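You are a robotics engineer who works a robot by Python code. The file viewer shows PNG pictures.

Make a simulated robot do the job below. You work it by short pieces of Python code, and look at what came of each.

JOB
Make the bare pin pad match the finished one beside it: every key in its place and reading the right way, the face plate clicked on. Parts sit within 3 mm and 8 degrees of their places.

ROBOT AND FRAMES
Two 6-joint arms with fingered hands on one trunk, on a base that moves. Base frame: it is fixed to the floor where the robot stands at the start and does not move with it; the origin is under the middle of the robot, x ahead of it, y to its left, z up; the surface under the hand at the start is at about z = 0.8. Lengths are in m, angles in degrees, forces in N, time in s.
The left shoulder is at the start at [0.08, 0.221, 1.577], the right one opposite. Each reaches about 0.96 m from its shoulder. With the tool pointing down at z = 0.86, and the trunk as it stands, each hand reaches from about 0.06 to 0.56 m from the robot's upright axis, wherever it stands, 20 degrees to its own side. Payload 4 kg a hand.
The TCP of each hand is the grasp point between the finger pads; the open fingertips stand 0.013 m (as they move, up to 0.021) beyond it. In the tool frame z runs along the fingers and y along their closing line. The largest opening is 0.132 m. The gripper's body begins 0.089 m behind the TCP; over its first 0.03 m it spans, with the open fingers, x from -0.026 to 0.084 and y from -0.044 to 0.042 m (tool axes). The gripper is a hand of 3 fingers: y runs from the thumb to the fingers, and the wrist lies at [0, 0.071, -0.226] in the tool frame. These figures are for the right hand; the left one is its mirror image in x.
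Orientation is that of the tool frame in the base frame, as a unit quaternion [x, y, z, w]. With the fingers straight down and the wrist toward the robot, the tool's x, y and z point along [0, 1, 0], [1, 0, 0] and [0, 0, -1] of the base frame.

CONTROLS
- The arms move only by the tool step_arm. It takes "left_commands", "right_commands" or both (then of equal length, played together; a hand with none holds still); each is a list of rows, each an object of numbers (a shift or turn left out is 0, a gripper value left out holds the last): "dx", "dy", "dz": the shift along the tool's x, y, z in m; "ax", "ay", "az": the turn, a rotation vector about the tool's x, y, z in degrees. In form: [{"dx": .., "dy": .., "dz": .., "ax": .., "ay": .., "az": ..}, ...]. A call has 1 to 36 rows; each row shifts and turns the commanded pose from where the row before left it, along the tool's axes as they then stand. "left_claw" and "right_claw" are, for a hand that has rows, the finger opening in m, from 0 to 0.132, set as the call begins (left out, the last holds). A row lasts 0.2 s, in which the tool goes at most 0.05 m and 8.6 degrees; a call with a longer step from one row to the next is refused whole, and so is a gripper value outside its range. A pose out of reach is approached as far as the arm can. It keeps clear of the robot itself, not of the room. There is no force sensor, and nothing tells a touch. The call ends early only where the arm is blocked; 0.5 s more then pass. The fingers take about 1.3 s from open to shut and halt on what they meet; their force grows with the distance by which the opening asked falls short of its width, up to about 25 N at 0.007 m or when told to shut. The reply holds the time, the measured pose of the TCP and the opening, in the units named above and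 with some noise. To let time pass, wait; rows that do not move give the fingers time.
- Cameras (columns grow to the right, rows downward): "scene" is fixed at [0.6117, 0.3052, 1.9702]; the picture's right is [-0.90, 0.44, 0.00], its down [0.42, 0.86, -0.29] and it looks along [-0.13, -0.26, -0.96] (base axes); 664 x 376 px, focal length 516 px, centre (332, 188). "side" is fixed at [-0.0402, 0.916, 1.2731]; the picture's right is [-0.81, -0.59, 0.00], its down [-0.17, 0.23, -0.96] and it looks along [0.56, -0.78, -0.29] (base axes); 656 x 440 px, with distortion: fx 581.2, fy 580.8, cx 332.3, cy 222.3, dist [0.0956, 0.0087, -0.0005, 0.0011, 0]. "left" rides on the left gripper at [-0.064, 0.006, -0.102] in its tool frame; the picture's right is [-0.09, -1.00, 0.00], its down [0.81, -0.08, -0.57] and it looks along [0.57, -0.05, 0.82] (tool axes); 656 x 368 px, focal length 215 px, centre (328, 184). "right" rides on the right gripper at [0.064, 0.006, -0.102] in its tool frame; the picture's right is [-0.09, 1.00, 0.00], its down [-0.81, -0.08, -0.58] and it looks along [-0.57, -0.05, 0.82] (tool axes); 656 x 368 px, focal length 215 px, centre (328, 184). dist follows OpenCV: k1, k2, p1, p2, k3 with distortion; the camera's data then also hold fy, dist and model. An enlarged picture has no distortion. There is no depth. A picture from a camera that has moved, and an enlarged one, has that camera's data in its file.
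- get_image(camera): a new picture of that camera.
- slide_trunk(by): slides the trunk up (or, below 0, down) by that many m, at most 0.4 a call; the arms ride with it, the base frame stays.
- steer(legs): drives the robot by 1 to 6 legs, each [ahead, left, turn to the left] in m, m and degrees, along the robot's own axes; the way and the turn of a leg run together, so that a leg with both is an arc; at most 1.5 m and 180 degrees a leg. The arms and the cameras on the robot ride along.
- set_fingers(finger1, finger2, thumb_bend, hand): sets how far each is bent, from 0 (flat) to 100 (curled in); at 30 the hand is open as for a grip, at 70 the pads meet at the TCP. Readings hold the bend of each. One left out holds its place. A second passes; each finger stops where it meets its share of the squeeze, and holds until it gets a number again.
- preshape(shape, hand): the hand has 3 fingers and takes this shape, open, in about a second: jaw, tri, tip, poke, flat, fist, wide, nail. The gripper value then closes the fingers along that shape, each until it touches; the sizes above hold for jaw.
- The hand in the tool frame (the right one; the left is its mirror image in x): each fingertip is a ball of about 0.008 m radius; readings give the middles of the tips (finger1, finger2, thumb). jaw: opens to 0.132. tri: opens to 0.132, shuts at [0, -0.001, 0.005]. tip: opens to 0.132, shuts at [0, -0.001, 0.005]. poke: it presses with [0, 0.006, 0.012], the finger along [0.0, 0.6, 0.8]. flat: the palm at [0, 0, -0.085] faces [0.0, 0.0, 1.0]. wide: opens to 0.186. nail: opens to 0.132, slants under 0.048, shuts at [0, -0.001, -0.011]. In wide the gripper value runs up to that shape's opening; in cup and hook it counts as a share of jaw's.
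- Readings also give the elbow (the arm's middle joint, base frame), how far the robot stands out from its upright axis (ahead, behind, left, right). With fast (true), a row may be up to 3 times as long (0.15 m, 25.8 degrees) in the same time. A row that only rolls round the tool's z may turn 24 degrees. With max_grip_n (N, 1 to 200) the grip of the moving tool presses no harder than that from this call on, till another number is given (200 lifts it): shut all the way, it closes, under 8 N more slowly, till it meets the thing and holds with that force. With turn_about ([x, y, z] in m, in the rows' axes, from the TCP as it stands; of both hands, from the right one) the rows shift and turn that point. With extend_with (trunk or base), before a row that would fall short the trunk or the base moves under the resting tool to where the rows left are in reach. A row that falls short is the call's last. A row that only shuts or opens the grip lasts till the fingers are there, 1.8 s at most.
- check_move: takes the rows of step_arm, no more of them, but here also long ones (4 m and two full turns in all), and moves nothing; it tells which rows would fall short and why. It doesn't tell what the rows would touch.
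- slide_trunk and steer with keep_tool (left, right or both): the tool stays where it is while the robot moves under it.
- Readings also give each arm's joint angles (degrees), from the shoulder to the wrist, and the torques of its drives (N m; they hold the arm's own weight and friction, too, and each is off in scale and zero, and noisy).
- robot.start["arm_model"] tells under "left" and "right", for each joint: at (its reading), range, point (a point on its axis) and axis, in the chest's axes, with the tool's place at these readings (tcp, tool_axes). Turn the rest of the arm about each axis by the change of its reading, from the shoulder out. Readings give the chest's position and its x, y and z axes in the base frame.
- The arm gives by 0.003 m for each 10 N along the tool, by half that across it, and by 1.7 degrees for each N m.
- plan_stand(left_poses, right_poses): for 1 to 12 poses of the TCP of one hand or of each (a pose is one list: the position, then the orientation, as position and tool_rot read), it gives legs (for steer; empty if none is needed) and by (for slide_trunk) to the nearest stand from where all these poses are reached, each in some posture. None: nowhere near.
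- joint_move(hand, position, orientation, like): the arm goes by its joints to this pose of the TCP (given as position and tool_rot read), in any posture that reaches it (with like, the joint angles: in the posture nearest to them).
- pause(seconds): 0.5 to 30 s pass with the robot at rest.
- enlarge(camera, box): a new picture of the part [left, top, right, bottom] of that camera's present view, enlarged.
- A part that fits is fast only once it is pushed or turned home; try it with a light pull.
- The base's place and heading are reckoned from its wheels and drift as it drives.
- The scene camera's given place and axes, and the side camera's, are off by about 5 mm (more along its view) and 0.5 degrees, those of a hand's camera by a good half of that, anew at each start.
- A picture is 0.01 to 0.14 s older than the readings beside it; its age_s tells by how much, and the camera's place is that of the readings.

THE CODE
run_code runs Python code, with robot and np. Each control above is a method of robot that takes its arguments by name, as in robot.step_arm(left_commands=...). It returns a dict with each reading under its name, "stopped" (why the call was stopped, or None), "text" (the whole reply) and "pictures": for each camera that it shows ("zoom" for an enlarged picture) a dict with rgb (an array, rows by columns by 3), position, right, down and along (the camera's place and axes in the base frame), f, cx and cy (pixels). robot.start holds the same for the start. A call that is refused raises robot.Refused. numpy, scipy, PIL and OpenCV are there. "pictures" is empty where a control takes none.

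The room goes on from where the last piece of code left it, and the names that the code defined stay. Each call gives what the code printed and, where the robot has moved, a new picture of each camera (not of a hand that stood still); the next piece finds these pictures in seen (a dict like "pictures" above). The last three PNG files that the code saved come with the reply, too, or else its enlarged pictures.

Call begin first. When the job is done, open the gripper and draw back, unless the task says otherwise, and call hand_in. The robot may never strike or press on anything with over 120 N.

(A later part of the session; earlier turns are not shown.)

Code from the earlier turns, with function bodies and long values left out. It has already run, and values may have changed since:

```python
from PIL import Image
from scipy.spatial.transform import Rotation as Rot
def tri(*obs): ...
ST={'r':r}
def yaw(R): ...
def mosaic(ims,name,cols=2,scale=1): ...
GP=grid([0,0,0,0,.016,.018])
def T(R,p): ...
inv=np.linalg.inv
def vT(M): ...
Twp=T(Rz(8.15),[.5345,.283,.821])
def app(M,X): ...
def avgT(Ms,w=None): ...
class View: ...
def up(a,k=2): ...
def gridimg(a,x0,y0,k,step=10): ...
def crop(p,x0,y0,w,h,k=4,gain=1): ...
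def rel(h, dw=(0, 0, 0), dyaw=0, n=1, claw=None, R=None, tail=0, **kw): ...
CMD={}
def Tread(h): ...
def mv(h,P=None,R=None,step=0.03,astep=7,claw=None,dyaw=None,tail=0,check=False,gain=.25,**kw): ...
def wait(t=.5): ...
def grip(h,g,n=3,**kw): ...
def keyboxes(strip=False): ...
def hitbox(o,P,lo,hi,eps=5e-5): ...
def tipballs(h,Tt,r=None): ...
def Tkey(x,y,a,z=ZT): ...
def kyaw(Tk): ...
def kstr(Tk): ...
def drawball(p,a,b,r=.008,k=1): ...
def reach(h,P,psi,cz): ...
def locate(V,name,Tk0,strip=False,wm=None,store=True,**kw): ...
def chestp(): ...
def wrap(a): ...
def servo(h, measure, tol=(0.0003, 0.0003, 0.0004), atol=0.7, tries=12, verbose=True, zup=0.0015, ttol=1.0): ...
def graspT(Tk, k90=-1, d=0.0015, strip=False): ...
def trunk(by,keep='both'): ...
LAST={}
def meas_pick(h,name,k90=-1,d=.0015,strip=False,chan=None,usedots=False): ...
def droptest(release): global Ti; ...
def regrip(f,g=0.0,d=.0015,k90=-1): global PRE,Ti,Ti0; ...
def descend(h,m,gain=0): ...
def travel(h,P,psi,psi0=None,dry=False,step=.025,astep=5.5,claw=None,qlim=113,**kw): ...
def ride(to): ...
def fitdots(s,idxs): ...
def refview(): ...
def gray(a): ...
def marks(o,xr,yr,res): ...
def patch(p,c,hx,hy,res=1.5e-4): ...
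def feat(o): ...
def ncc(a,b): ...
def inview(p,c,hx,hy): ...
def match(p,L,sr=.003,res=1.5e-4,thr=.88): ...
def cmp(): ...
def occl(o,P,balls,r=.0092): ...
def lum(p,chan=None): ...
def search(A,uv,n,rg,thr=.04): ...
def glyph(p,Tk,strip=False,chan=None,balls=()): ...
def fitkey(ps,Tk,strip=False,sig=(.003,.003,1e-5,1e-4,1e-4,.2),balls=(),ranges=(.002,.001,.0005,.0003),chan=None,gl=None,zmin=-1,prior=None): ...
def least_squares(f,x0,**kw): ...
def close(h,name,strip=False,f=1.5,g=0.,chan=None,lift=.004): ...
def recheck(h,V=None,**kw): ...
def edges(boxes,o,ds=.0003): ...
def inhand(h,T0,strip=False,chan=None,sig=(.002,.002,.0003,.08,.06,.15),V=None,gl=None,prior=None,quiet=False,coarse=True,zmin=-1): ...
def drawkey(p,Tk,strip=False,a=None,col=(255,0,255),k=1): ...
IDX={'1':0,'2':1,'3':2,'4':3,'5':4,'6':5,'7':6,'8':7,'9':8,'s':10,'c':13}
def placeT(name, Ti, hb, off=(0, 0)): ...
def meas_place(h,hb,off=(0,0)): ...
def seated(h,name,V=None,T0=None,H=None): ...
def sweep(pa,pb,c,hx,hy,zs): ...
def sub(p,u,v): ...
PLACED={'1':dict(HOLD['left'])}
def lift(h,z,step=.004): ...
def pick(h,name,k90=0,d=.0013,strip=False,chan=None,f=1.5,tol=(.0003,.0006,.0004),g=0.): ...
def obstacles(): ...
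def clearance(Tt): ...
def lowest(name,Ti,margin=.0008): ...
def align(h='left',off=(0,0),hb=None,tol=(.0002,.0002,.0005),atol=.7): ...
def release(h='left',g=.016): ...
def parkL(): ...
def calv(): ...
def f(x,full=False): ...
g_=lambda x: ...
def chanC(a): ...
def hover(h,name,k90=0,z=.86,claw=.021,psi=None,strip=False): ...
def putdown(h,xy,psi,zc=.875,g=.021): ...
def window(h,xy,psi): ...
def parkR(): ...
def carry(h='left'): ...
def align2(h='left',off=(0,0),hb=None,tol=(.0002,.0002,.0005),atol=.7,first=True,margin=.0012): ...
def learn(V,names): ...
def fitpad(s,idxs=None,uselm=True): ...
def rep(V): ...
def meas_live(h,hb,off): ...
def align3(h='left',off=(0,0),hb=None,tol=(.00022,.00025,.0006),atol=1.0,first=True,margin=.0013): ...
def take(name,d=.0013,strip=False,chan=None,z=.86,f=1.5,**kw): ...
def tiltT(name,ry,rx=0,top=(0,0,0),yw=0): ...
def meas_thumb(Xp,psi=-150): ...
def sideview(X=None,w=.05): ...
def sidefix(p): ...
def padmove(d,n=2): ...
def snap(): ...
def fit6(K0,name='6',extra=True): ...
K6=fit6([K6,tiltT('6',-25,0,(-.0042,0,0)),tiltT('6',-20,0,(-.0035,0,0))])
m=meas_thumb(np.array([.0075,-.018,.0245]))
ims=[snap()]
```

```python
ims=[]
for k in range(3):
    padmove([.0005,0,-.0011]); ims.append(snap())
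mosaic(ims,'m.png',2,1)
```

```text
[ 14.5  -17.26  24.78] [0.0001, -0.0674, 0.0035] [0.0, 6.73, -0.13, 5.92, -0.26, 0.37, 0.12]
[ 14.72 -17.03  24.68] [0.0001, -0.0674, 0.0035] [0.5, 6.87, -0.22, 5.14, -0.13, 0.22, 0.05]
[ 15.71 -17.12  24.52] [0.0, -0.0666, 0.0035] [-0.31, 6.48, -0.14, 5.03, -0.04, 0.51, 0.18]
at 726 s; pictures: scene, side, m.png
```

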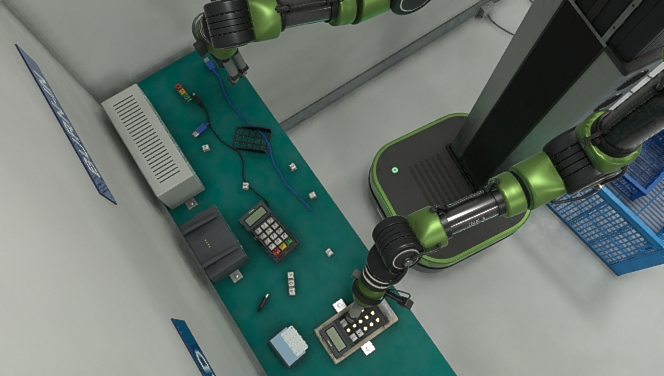

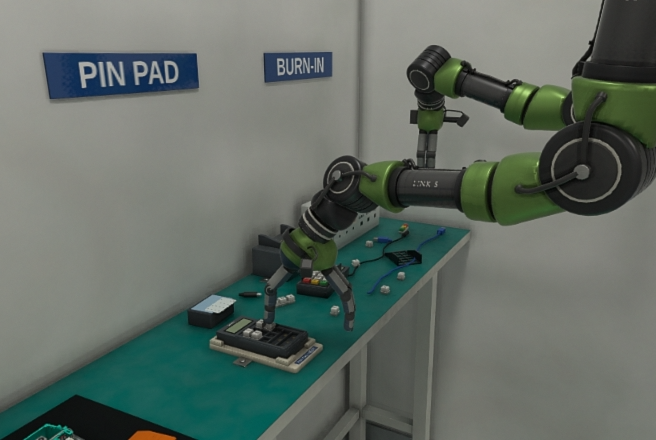

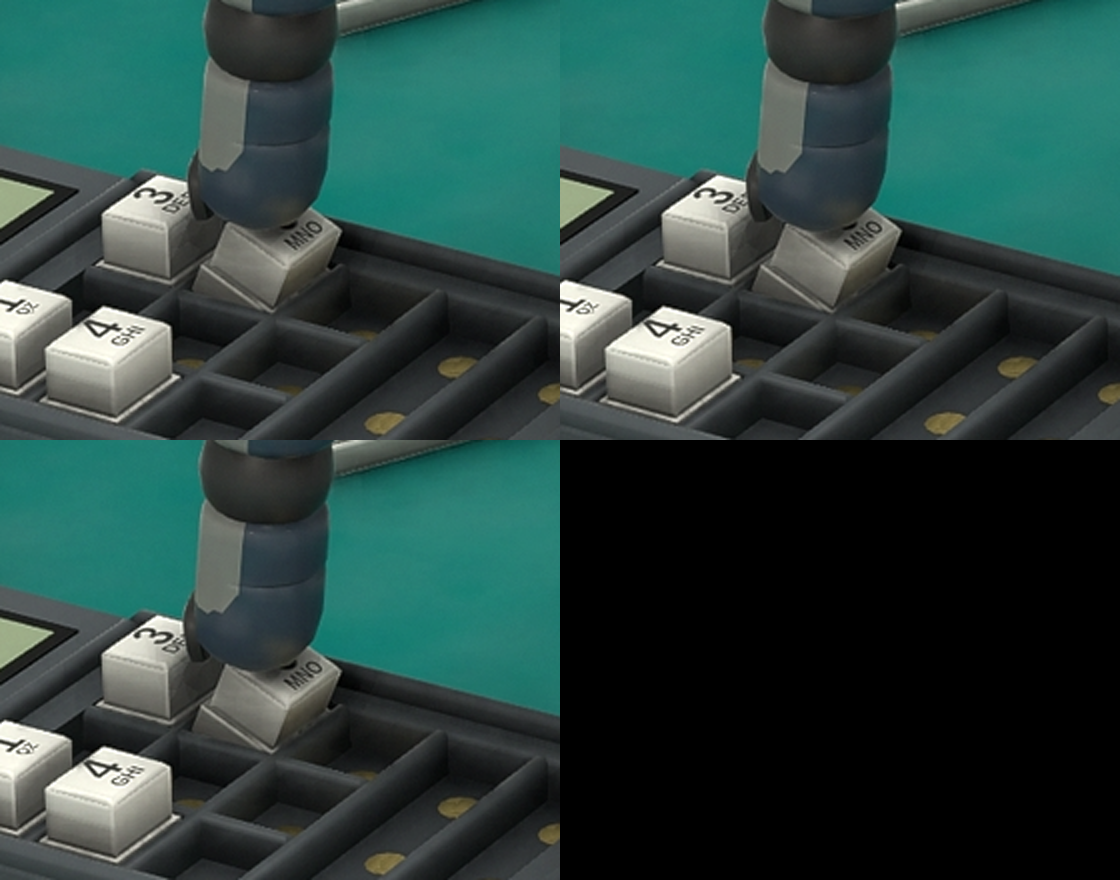

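```python
ims=[]
for k in range(3):
    padmove([.0011,0,0]); ims.append(snap())
mosaic(ims,'m.png',2,1)
```

```text
[ 16.09 -17.28  24.13] [0.0004, -0.0657, 0.0033] [0.12, 8.08, -0.16, 5.0, 0.13, 0.53, 0.12]
[ 17.26 -17.03  24.49] [0.0004, -0.0657, 0.0033] [-0.05, 7.37, -0.19, 4.8, 0.04, 0.74, 0.22]
[ 19.03 -17.43  22.22] [0.0001, -0.0665, 0.0043] [-0.28, 6.38, -0.09, 5.59, 0.04, 0.01, 0.13]
at 730 s; pictures: scene, left, side, m.png
```

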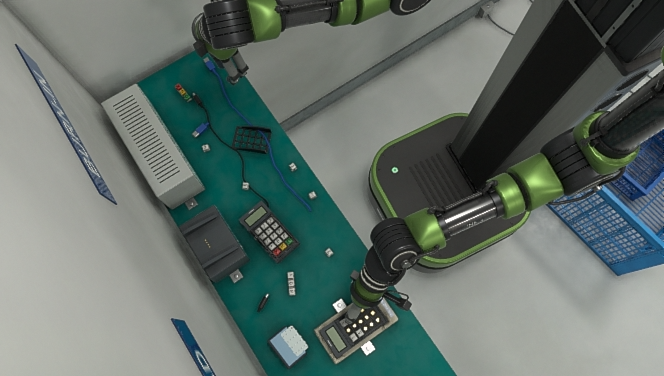

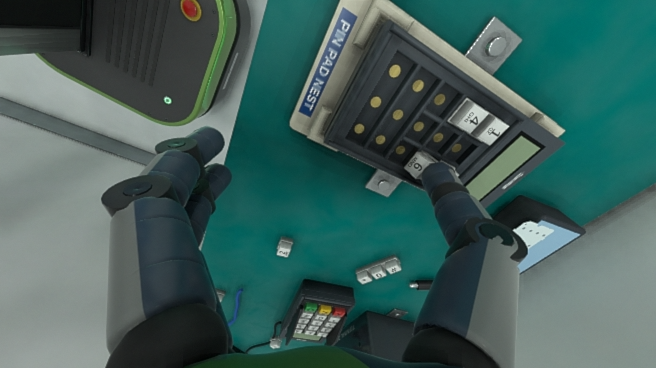

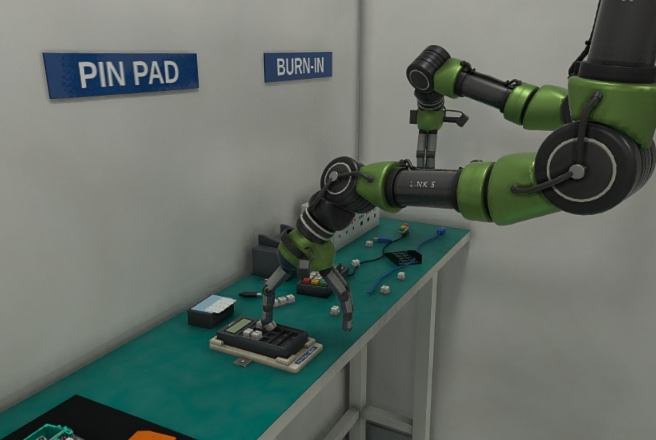

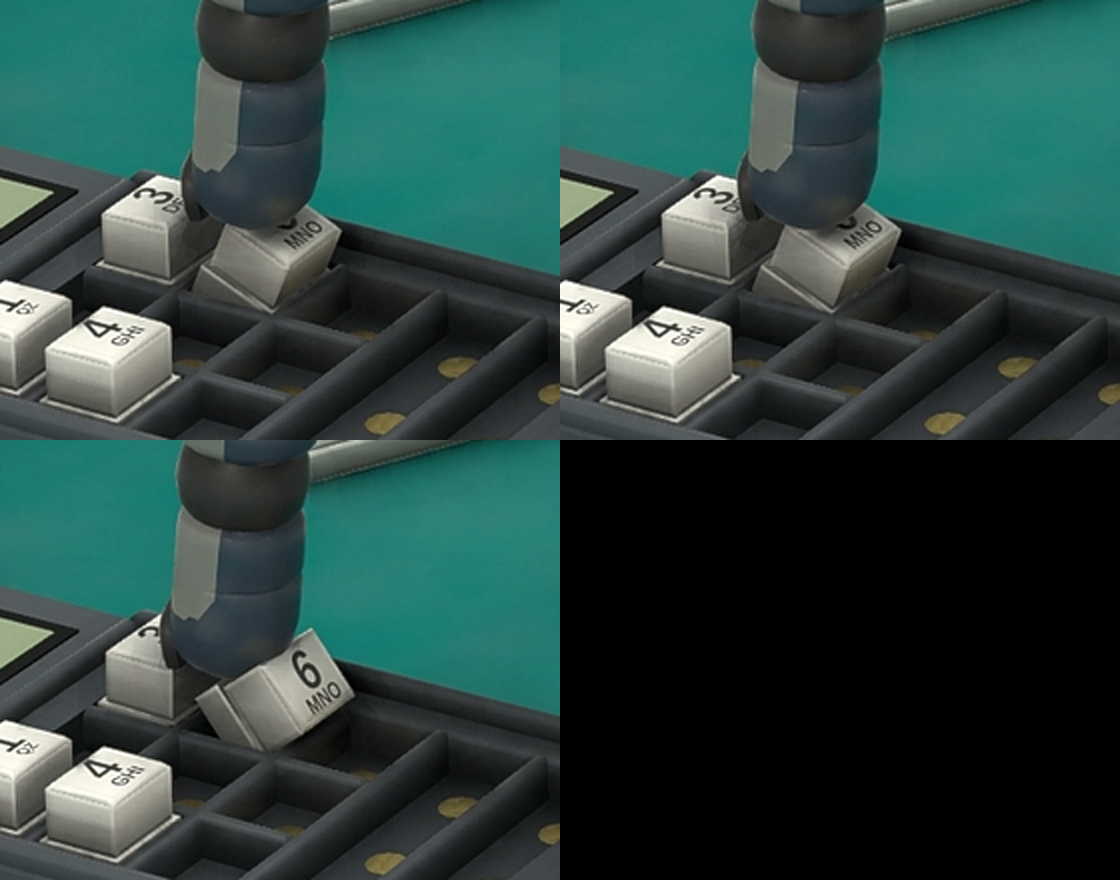

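```python
padmove([.001,0,.002]); padmove([0,0,.012],4); a=snap()
Image.fromarray(up(a,2)).save('z0.png')
V=View('left'); V.z(app(Twp,GP[5]+[0,0,.008]),.06,'z1.png');
```

```text
[ 20.12 -16.43  34.93] [0.0007, -0.067, 0.0048] [0.09, 8.34, -0.16, 6.79, -0.27, 0.45, 0.1]
at 734 s; pictures: scene, left, side, z0.png, z1.png
```

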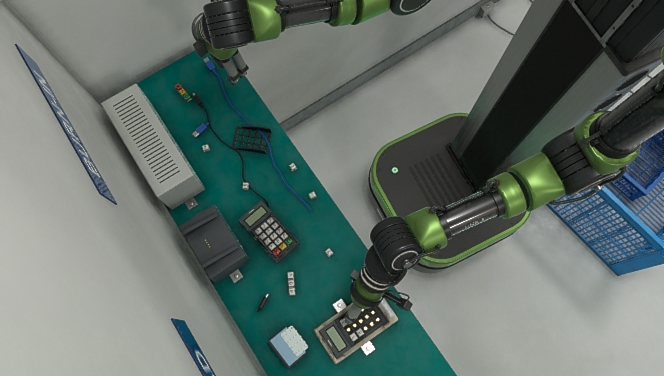

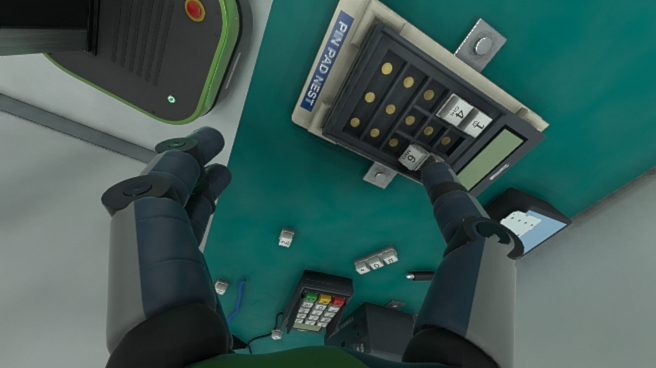

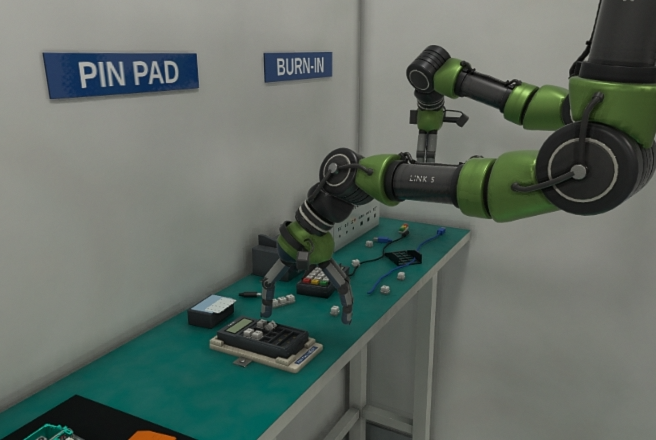

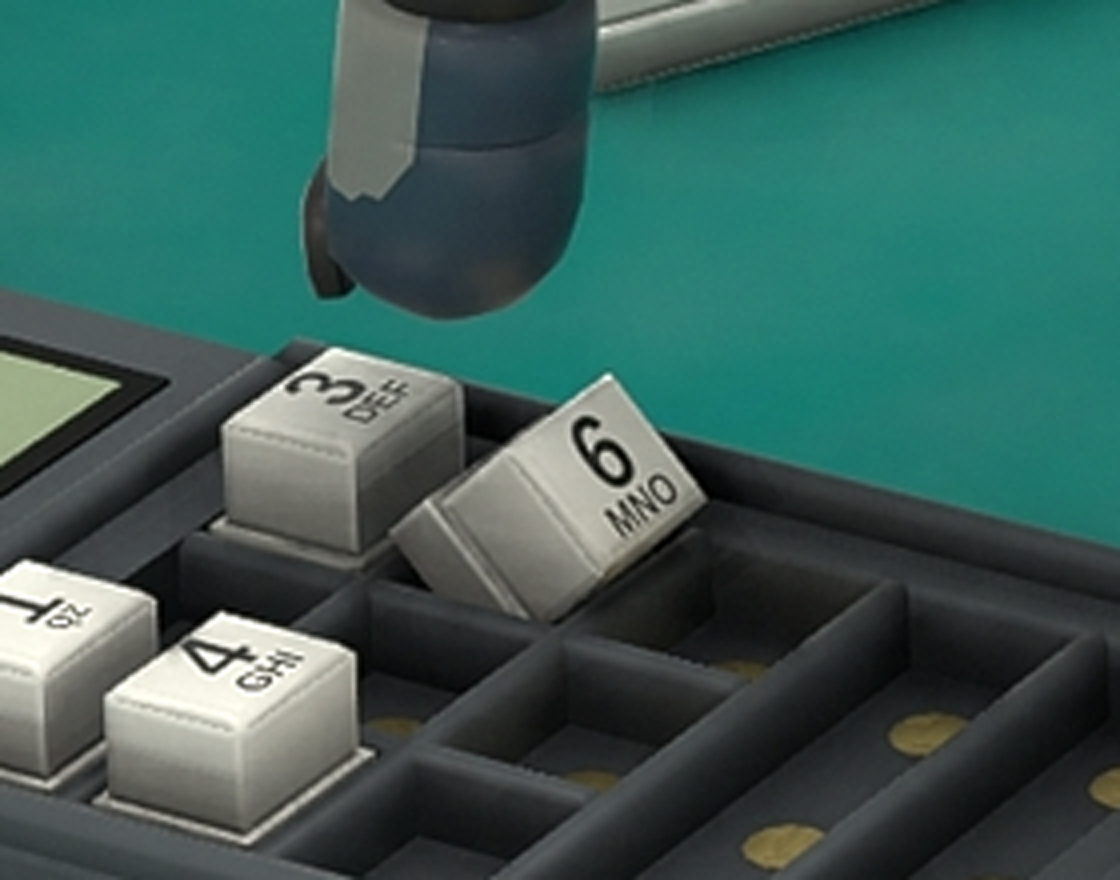

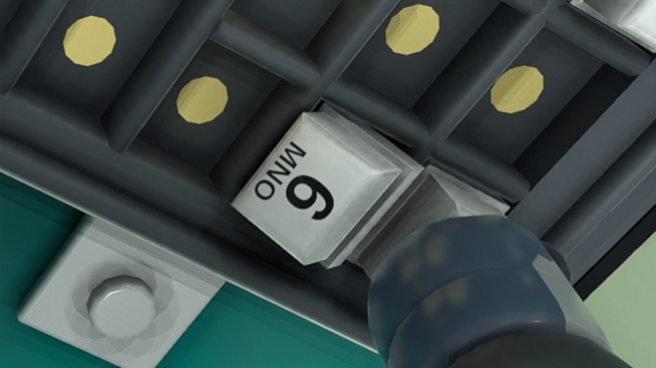

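```python
def cornerT(ry,low):
    R=Rot.from_euler('y',ry,degrees=True).as_matrix(); return T(R,np.array([low[0],-.018,low[1]])-R@[-.00635,0,0])
K6=fit6([cornerT(a,(x,.0008)) for a,x in((-42,.0135),(-47,.0145),(-52,.0155))])
```

```text
[ 18.18 -20.66   4.67] yaw -1.5 tilt [-38.8  12.6] (0.06, 226, 421)
[[ 22.73 -20.78   9.1 ]
 [ 13.63 -20.53   0.24]
 [ 19.68 -19.79  12.26]
 [ 10.59 -19.54   3.4 ]
 [ 13.79 -18.05  17.14]
 [  5.91 -17.83   9.46]]
at 734 s; pictures: m.png
```

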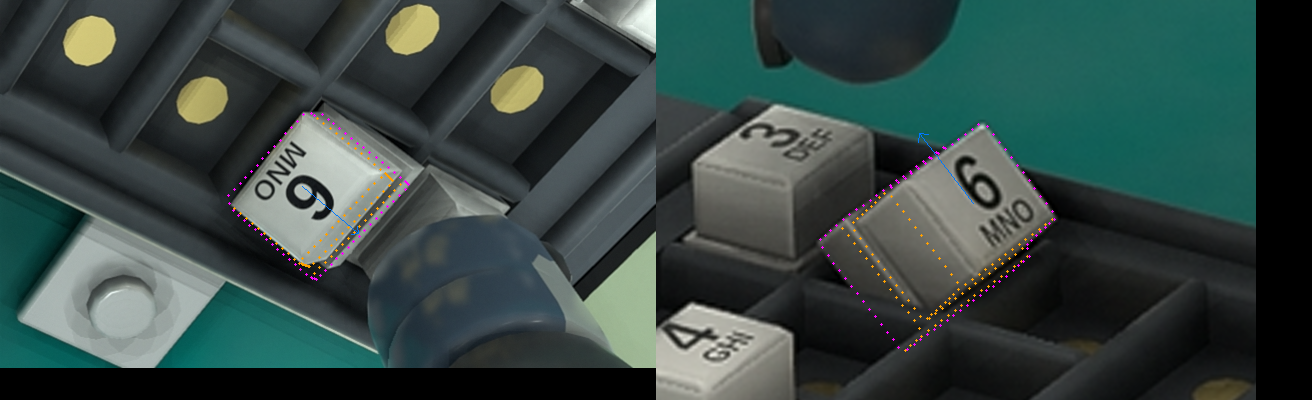

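```python
V=View('left'); X=app(Twp,GP[5]+[0,0,.008]); pa=V.z(X,.05); pb=sidefix(sideview(X))
sd=lambda u,v:((u-656+700)/3,(v+450)/3)
pts={'low+y':((305,113),sd(977,277)),'low-y':((232,205),sd(1056,216)),'high-y':((305,266),sd(982,123)),'high+y':((398,177),sd(903,182))}
C={}
for n,(a,b) in pts.items():
    C[n],e=tri((pa,*a),(pb,*b)); C[n]=app(inv(Twp),C[n]); print(n,np.round(C[n]*1000,1),e)
M=np.array([[-.0055,.0065,.0123],[-.0055,-.0065,.0123],[.0055,-.0065,.0123],[.0055,.0065,.0123]]); Q=np.array(list(C.values()))
R_,_=Rot.align_vectors(Q-Q.mean(0),M-M.mean(0)); R_=R_.as_matrix(); K0=T(R_,Q.mean(0)-R_@M.mean(0)); print(kstr(K0))
Tk,e=fitkey([pa,pb],Twp@K0,sig=(.001,.001,.001,.05,.05,.05),gl=PLACED['6']['gl'],zmin=.0,ranges=(.0006,.0004,.0003),balls=tipballs('left',V.Tt)); K6=inv(Twp)@Tk; print(kstr(K6),e,np.degrees(np.arctan2(-K6[0,2],K6[2,2])))
print(np.round(app(K6,[[a*.00635,0,z] for z in(0,.0045) for a in(1,-1)]+[[a*.0055,0,.0123] for a in(1,-1)])*1000,2))
mosaic([drawkey(pa,Tk),drawkey(pb,Tk,k=3)[450:850,700:1300]],'m.png')
```

```text
low+y [  5.7 -11.6   9.9] [0.0004, 0.0004]
low-y [  5.6 -24.5  10.3] [0.0004, 0.0004]
high-y [ 13.3 -24.5  17.9] [0.0004, 0.0004]
high+y [ 13.8 -11.2  18.2] [0.0011, 0.0011]
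[ 18.32 -18.19   5.41] yaw -0.1 tilt [-40.6   1.2]
[ 17.83 -18.89   4.86] yaw -1.7 tilt [-39.5   2.8] (0.058, 276, 536) 43.6322441877408
[[ 22.42 -19.03   9.24]
 [ 13.24 -18.75   0.47]
 [ 19.32 -18.81  12.49]
 [ 10.14 -18.53   3.72]
 [ 13.33 -18.41  17.55]
 [  5.38 -18.17   9.95]]
at 734 s; pictures: m.png
```

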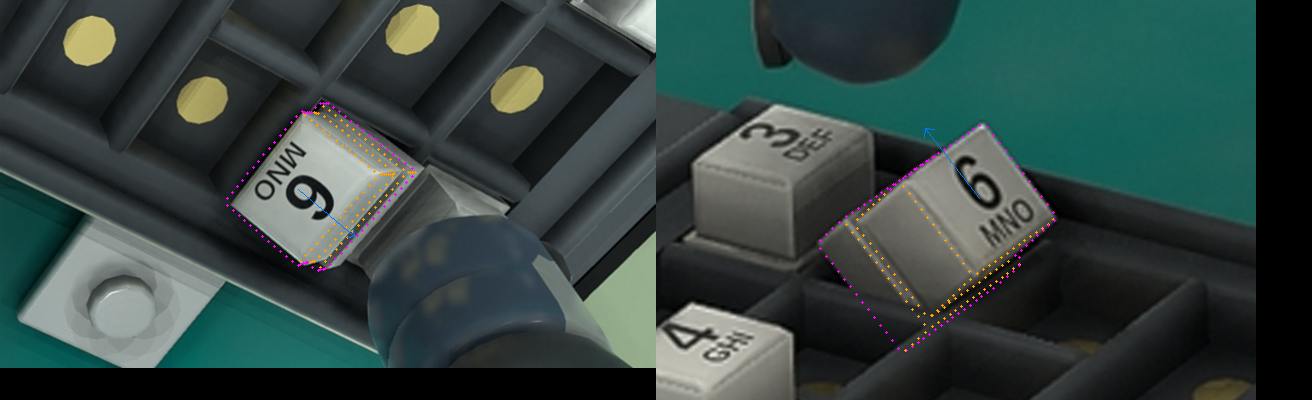

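```python
lift('left',.875,.01); travel('left',[.535,.262,.872],-106.5,claw=.015); wait(); print(ST['r']['left_fingertips'],ST['r']['left_finger_gap'])
Ft=np.array([.012,.0127,.005]); Tt_=np.array([0,-.0134,.004])   # ball centres at contact
def pinchT(Fp,Tp):
    # tool pose with the +x finger and the thumb at these pad points; least lean
    u=(Ft-Tt_)/np.linalg.norm(Ft-Tt_); w=Twp[:3,:3]@(Fp-Tp); w/=np.linalg.norm(w)
    R_=Rot.align_vectors([w,[0,0,-1]],[u,[0,0,1]],weights=[1e4,1])[0].as_matrix()
    return T(R_,app(Twp,(Fp+Tp)/2)-R_@(Ft+Tt_)/2)
V=View('left'); rep(V); pc=V.z(app(Twp,GP[5]+[0,0,.01]),.05)
Tk,e=fitkey([pa,pc],Twp@K6,sig=(.001,.001,.001,.05,.05,.05),gl=PLACED['6']['gl'],zmin=.004,ranges=(.0008,.0005,.0003)); K6=inv(Twp)@Tk; print(kstr(K6),e)
ap=app(K6,[[.0055,.0065,.0123],[.0055,-.0065,.0123]]); print(ap*1000)
mosaic([drawkey(pa,Tk),drawkey(pc,Tk)],'m.png')
```

```text
[[-0.0126, 0.0153, 0.0065], [0.0115, 0.0156, 0.0051], [0.0004, -0.0158, 0.0043]] 0.0147
(8, 5) 0.085 [535.72 261.63 869.99] {'d4': [0.0, -0.1], 'd6': [0.0, 0.0], 'd7': [-0.0, -0.0], 'd8': [-0.0, -0.1], 'd9': [0.0, 0.1], 'd10': [0.1, 0.1], 'd11': [-0.0, -0.0], 'd14': [-0.1, 0.0], 'L1': [-0.2, 0.0], 'L3': [0.1, 0.2], 'L11': [-0.1, -0.3], 'L12': [-0.4, -0.5], '40': [1.3, -1.5]}
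[ 18.73 -18.09   4.88] yaw 0.3 tilt [-40.9  -0.7] (0.036, 294, 463)
[[ 13.7334 -11.7135  17.4527]
 [ 13.8701 -24.7126  17.3783]]
at 738 s; pictures: scene, left, side, m.png
```

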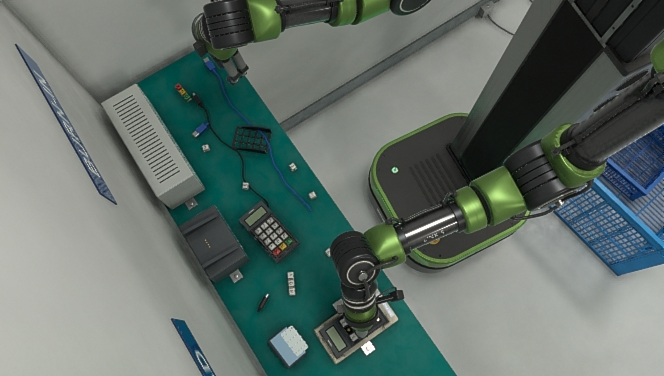

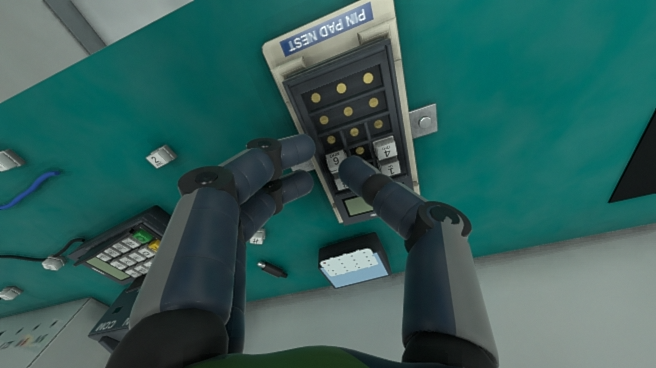

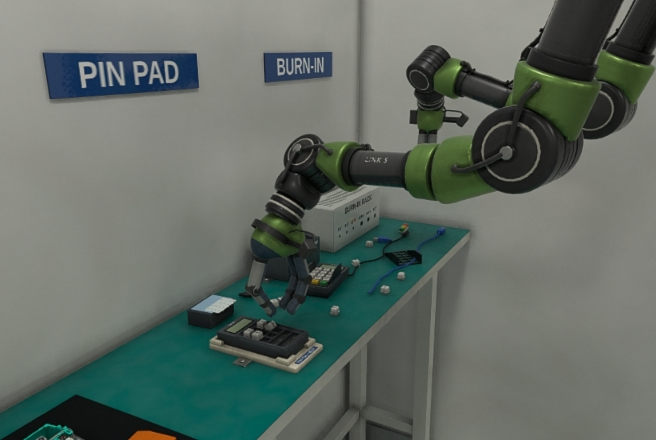

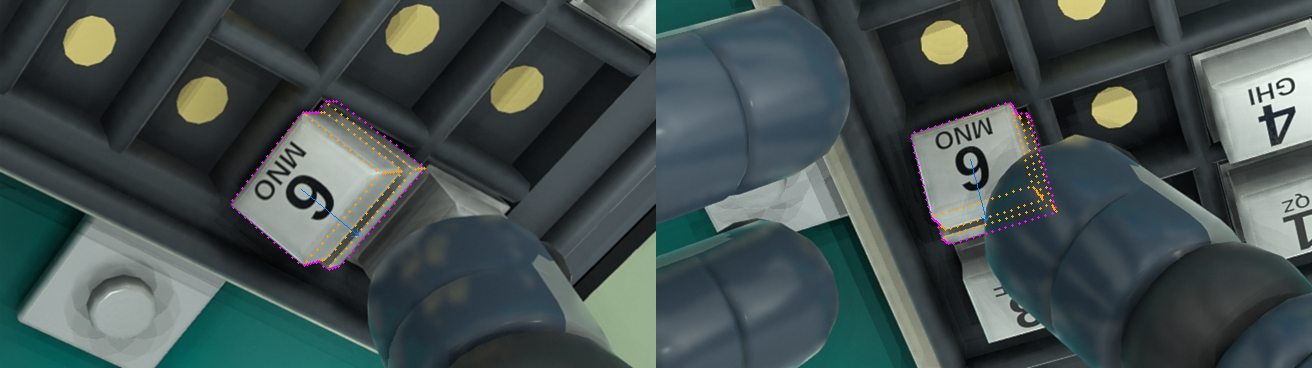

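```python
def meas_T(Tg):
    def m():
        V=View('left'); LAST['V']=V
        if sum(V.n)<5 or V.err>.3: rep(V); raise Exception('pad fit')
        return V.Tt,Tg
    return m
Gp=pinchT(np.array([.0137,-.0325,.0177]),np.array([.0137,-.0035,.0164])); print(yaw(Gp[:3,:3]),Gp[:3,2],app(inv(Twp)@Gp,[-.012,.0127,.005]))
Gh=Gp.copy(); Gh[2,3]+=.012; descend('left',meas_T(Gh)); Gh[2,3]-=.009; descend('left',meas_T(Gh)); print(servo('left',meas_T(Gh),tol=(.0004,.0006,.0008),verbose=False))
print(servo('left',meas_T(Gp),tol=(.0004,.0007,.0004),tries=8))
V=LAST['V']; tp=np.array(ST['r']['left_fingertips']); print(np.round(app(inv(Twp)@V.Tt,tp)*1000,1))
p=V.z(app(Twp,GP[5]+[0,0,.012]),.07); ps_=sidefix(sideview())
mosaic([drawkey(p,Twp@K6),drawkey(ps_,Twp@K6,k=2)[200:650,350:1000]],'m.png')
```

```text
-106.6105722395532 [ 0.0113 -0.0787 -0.9968] [-0.0081 -0.0224  0.0169]
True
  servo 0 [ 0.03 -0.29  3.52] [ 0.16 -0.01 -0.09]
  servo 1 [0.37 0.59 1.23] [-0.01 -0.08 -0.14]
  servo 2 [0.36 0.74 1.72] [-0.06 -0.18 -0.12]
  servo 3 [ 0.2  -0.18  0.71] [-0.11 -0.19 -0.18]
  servo 4 [0.29 0.45 1.56] [-0.09 -0.28 -0.13]
  servo 5 [0.28 0.09 0.67] [-0.23 -0.32 -0.22]
  servo 6 [ 0.14 -0.18  1.15] [-0.23 -0.34 -0.15]
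  servo 7 [0.33 0.43 1.  ] [-0.22 -0.34 -0.11]
False
[[ -9.3 -24.2  16.5]
 [ 13.1 -34.4  18.7]
 [ 15.5  -1.3  16.9]]
at 753 s; pictures: scene, left, side, m.png
```

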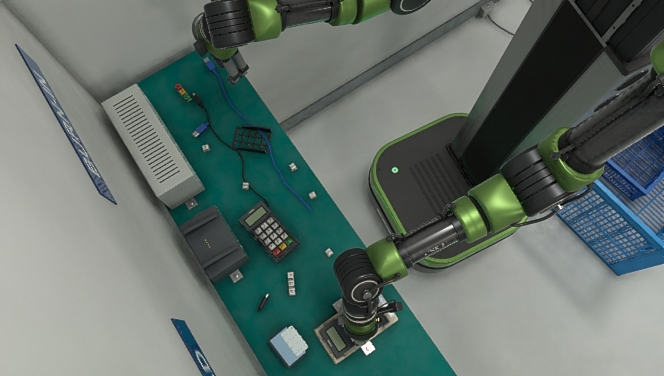

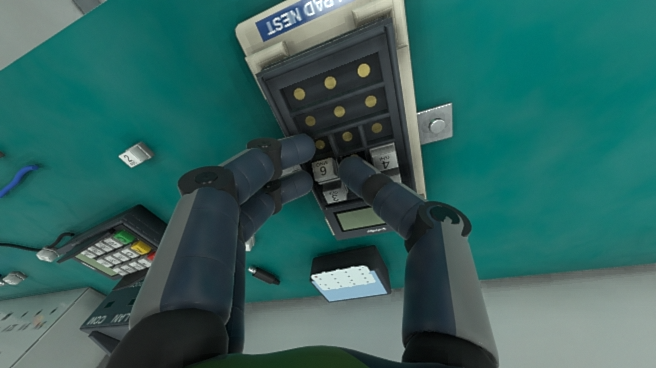

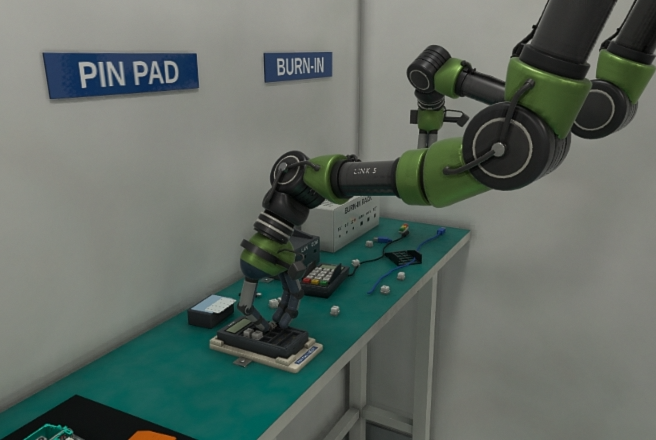

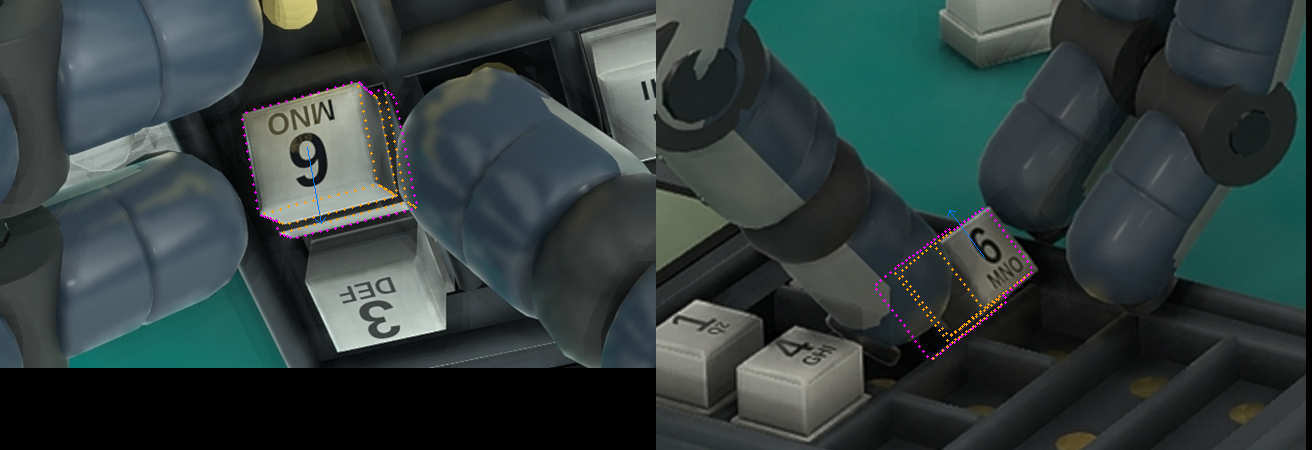

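```python
print((CMD['left'][:3,3]-Tread('left')[:3,3])*1000)
lift('left',Tread('left')[2,3]+.005,.003); wait()
c=app(Twp,[.0137,-.018,.017]); Rb=Rot.from_rotvec(Twp[:3,1]*np.radians(12)).as_matrix()
Gp2=T(Rb,c-Rb@c)@Gp; print(app(inv(Twp)@Gp2,np.array([[-.012,.0127,.005],Ft,Tt_]))*1000)
Gh=Gp2.copy(); Gh[2,3]+=.005; V=View('left'); D=Gh@inv(V.Tt); Cn=D@CMD['left']; mv('left',Cn[:3,3],Cn[:3,:3],astep=4,gain=0); wait()
Gh[2,3]-=.002; print(servo('left',meas_T(Gh),tol=(.0004,.0006,.0005),verbose=False))
for dz in (-.0015,-.0012,-.001):
    padmove([0,0,dz],1); V=View('left'); print(np.round((inv(Twp)@V.Tt)[:3,3]*1000-(inv(Twp)@Gp2)[:3,3]*1000,2),np.round((CMD['left'][:3,3]-V.Tt[:3,3])*1000,1))
tp=np.array(ST['r']['left_fingertips']); print(np.round(app(inv(Twp)@V.Tt,tp)*1000,1))
p=V.z(app(Twp,GP[5]+[0,0,.012]),.07); ps_=sidefix(sideview())
mosaic([drawkey(p,Twp@K6),drawkey(ps_,Twp@K6,k=2)[200:650,350:1000]],'m.png')
```

```text
[-1.7249 -0.8567 -7.5393]
[[ -7.6507 -22.3637  21.4324]
 [ 13.8442 -32.3575  17.6783]
 [ 13.5766  -3.6425  16.4195]]
True
[-0.19 -0.59  1.02] [-0.1 -0.5  0.2]
[ 1.09 -0.82  0.56] [-1.4 -0.4 -0.6]
[ 1.06 -0.81 -0.1 ] [-1.4 -0.4 -0.9]
[[ -8.5 -25.4  20.4]
 [ 13.1 -36.2  17.4]
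 [ 16.1  -1.1  15.9]]
at 762 s; pictures: scene, left, side, m.png
```

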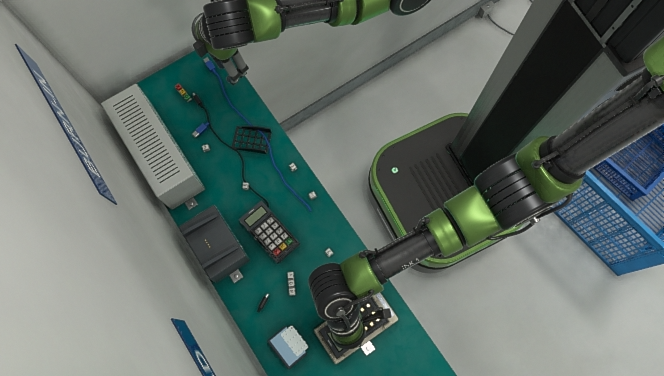

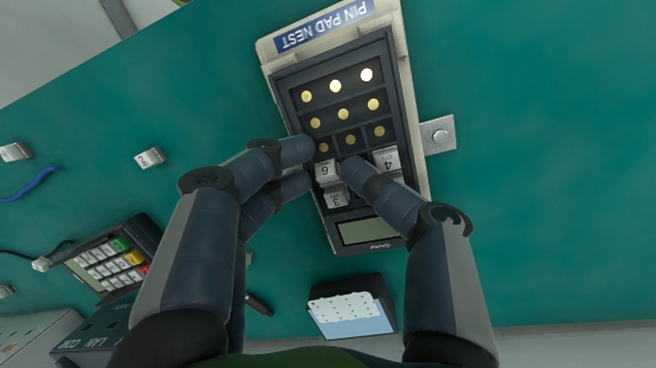

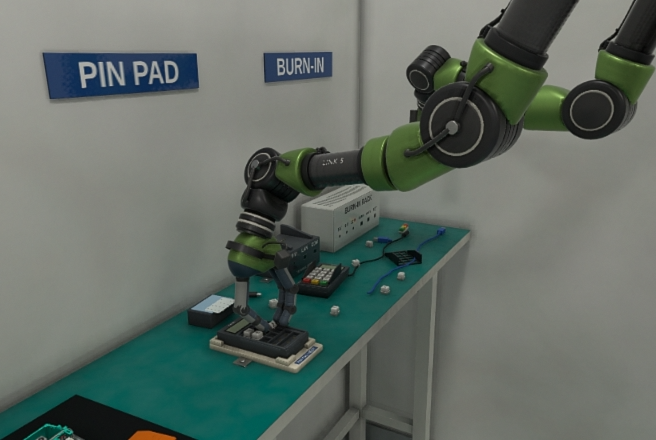

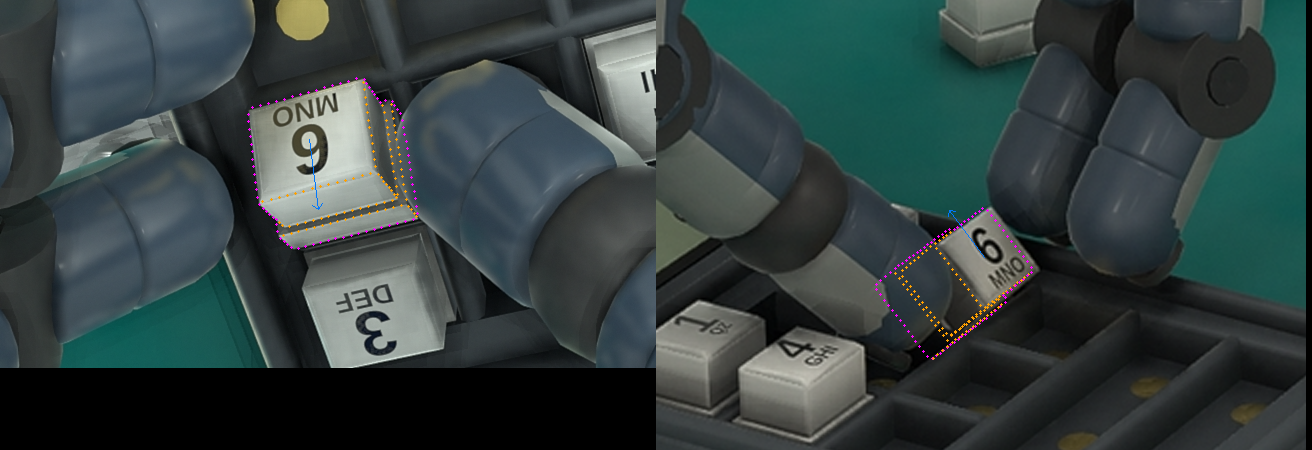

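```python
def off6():
    V=View('left'); e=(inv(Twp)@V.Tt)[:3,3]-(inv(Twp)@Gp2)[:3,3]; print(np.round(e*1000,2),np.round((CMD['left'][:3,3]-V.Tt[:3,3])*1000,1)); return e
e=off6()
for k in range(6):
    if abs(e[0])<.00045 and abs(e[1])<.0007 and e[2]<.0006: break
    padmove([0,0,.002],1); padmove([-.7*e[0],-.7*e[1],0],1); padmove([0,0,-.002],1); e=off6()
def look6():
    V=View('left'); print(ST['r']['left_fingertips'],ST['r']['left_finger_gap'])
    p=V.z(app(Twp,GP[5]+[0,0,.012]),.07); ps_=sidefix(sideview())
    return [drawkey(p,Twp@K6),drawkey(ps_,Twp@K6,k=2)[200:568,350:1006]]
grip('left',.0075,6,max_grip_n=2.5); wait(); ims=look6()
padmove([0,0,.003],3); ims+=look6()
mosaic(ims,'m.png')
```

```text
[ 1.03 -0.85 -0.1 ] [-1.4 -0.4 -0.9]
[0.67 0.17 0.11] [-1.7 -0.8 -1.1]
[-0.92 -0.07  0.43] [-0.6 -0.6 -1.4]
[ 0.35 -0.04  0.35] [-1.2 -0.6 -1.4]
[[-0.0116, 0.0124, 0.0048], [0.0112, 0.0148, 0.005], [-0.0006, -0.0156, 0.004]] 0.0136
[[-0.0119, 0.0108, 0.0054], [0.013, 0.0119, 0.0047], [-0.0001, -0.0126, 0.0034]] 0.0077
at 776 s; pictures: scene, left, side, m.png
```

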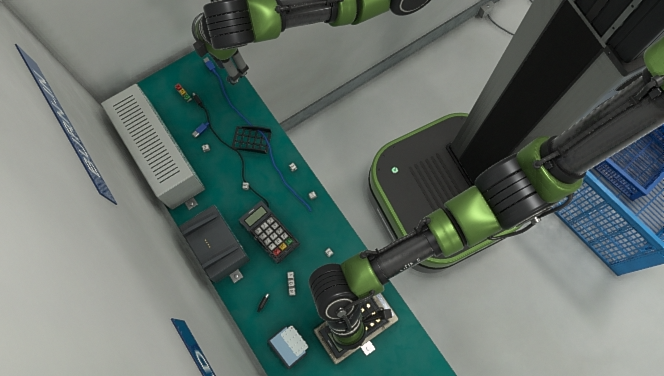

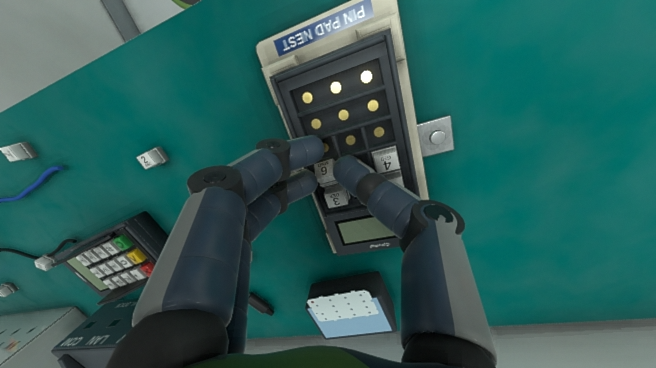

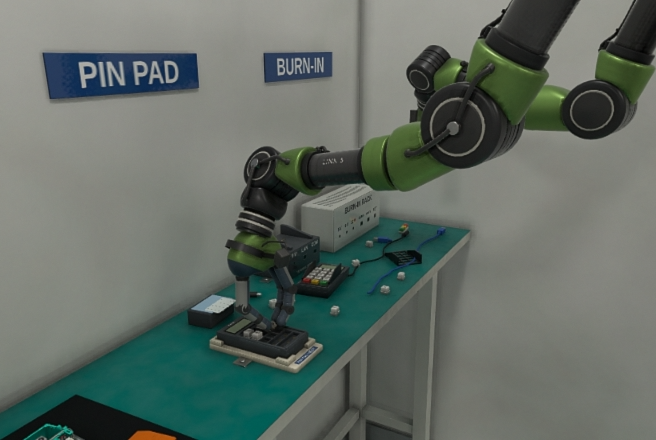

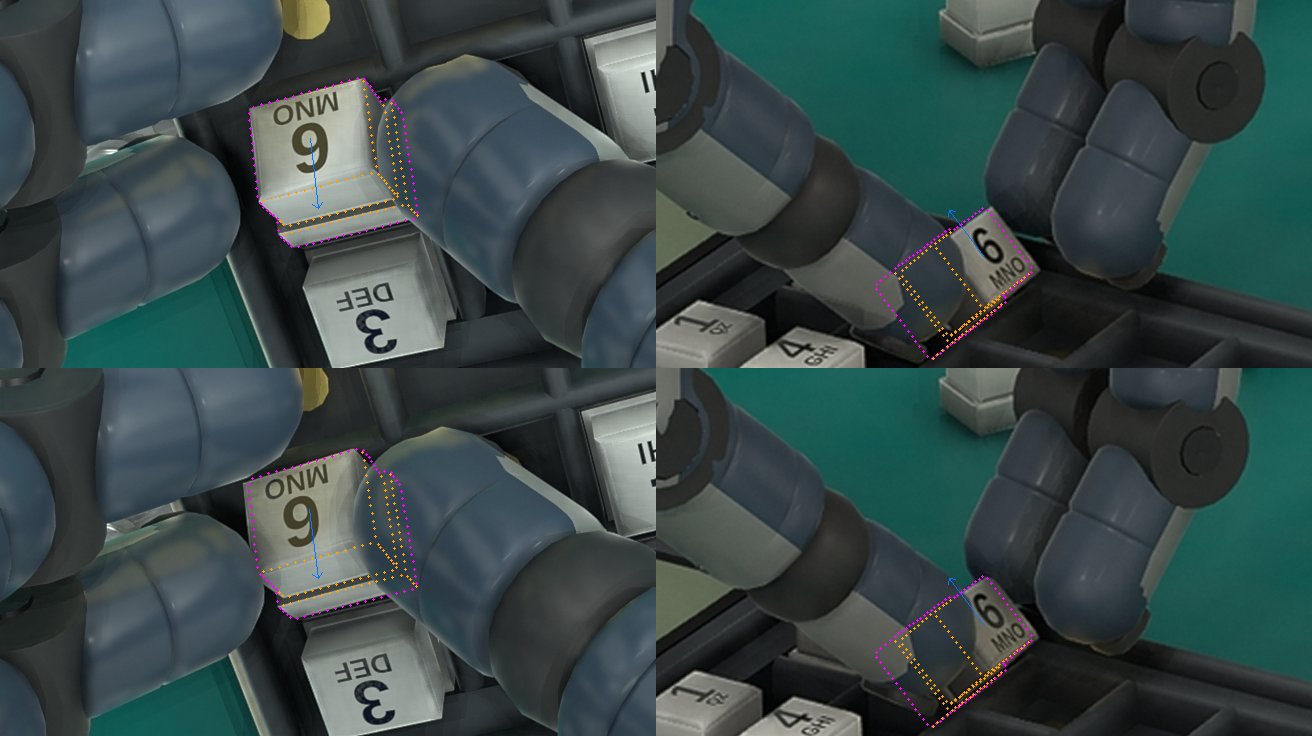

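```python
grip('left',.0125,4); padmove([0,0,.002],1); V=View('left'); tp=np.array(ST['r']['left_fingertips']); print(tp,np.round(app(inv(Twp)@V.Tt,tp)*1000,1))
pd=V.z(app(Twp,GP[5]+[0,0,.01]),.05)
Tk,e=fitkey([pd],Twp@K6,sig=(.001,.001,.0003,.03,.05,.05),gl=PLACED['6']['gl'],zmin=.004,ranges=(.001,.0006,.0004,.0003),balls=tipballs('left',V.Tt)); K6n=inv(Twp)@Tk; print(kstr(K6n),e)
print(app(K6n,[[.0055,.0065,.0123],[.0055,-.0065,.0123]])*1000)
a=drawkey(pd,Tk); 
for b in tp: drawball(pd,a,app(V.Tt,b))
ps_=sidefix(sideview()); b_=drawkey(ps_,Tk,k=2)
for b in tp: drawball(ps_,b_,app(V.Tt,b),k=2)
mosaic([a,b_[200:568,350:1006]],'m.png')
```

```text
[[-0.0122  0.0146  0.0048]
 [ 0.012   0.0154  0.0058]
 [-0.0004 -0.0167  0.0038]] [[ -8.2 -24.1  25.7]
 [ 13.  -34.9  21. ]
 [ 14.9  -0.5  20. ]]
[ 18.61 -17.92   4.86] yaw 1.1 tilt [-40.6  -1.2] (0.015, 147, 237)
[[ 13.612  -11.6055  17.4697]
 [ 13.9339 -24.6014  17.4069]]
at 778 s; pictures: scene, left, side, m.png
```

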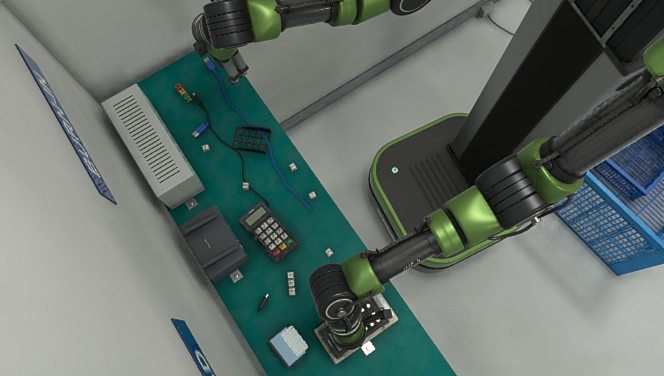

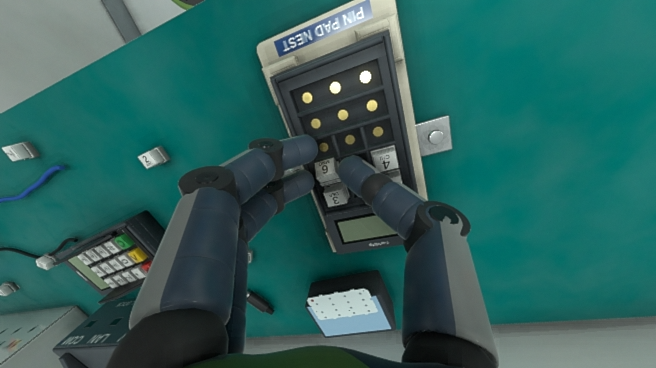

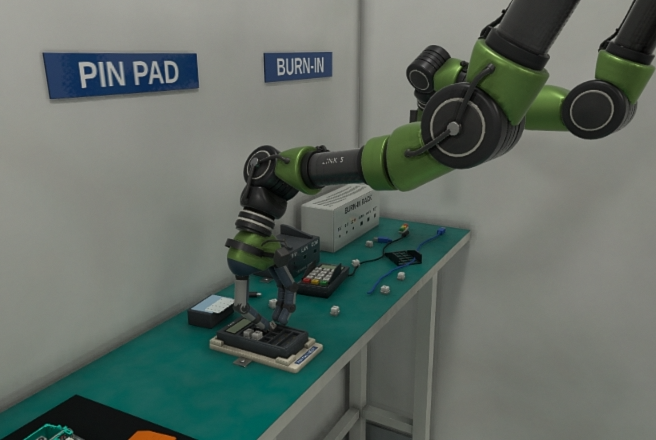

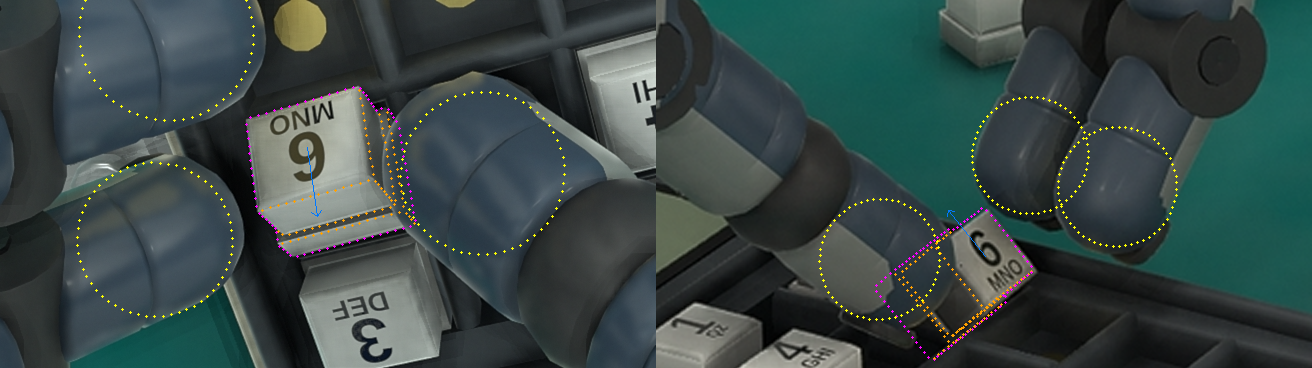

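```python
padmove([0,0,.003],1); grip('left',.020,3); grip('left',.0102,4); print(ST['r']['left_fingertips'],ST['r']['left_finger_gap'])
Gh=Gp2.copy(); Gh[2,3]+=.005; print(servo('left',meas_T(Gh),tol=(.0003,.0003,.0008),verbose=False,tries=20))
padmove([0,0,-.0025],2); off6(); padmove([0,0,-.0018],2); e=off6()
ims=look6(); mosaic(ims,'m.png')
```

```text
[[-0.0124, 0.0129, 0.0058], [0.0114, 0.0137, 0.006], [0.0001, -0.0142, 0.0036]] 0.0084
True
[-0.28 -0.73  1.87] [1.5 0.7 1. ]
[ 0.95 -0.79  1.12] [ 0.3  0.6 -0. ]
[[-0.0117, 0.0126, 0.0054], [0.0118, 0.0139, 0.0058], [-0.0005, -0.0143, 0.0057]] 0.0102
at 800 s; pictures: scene, left, side, m.png
```

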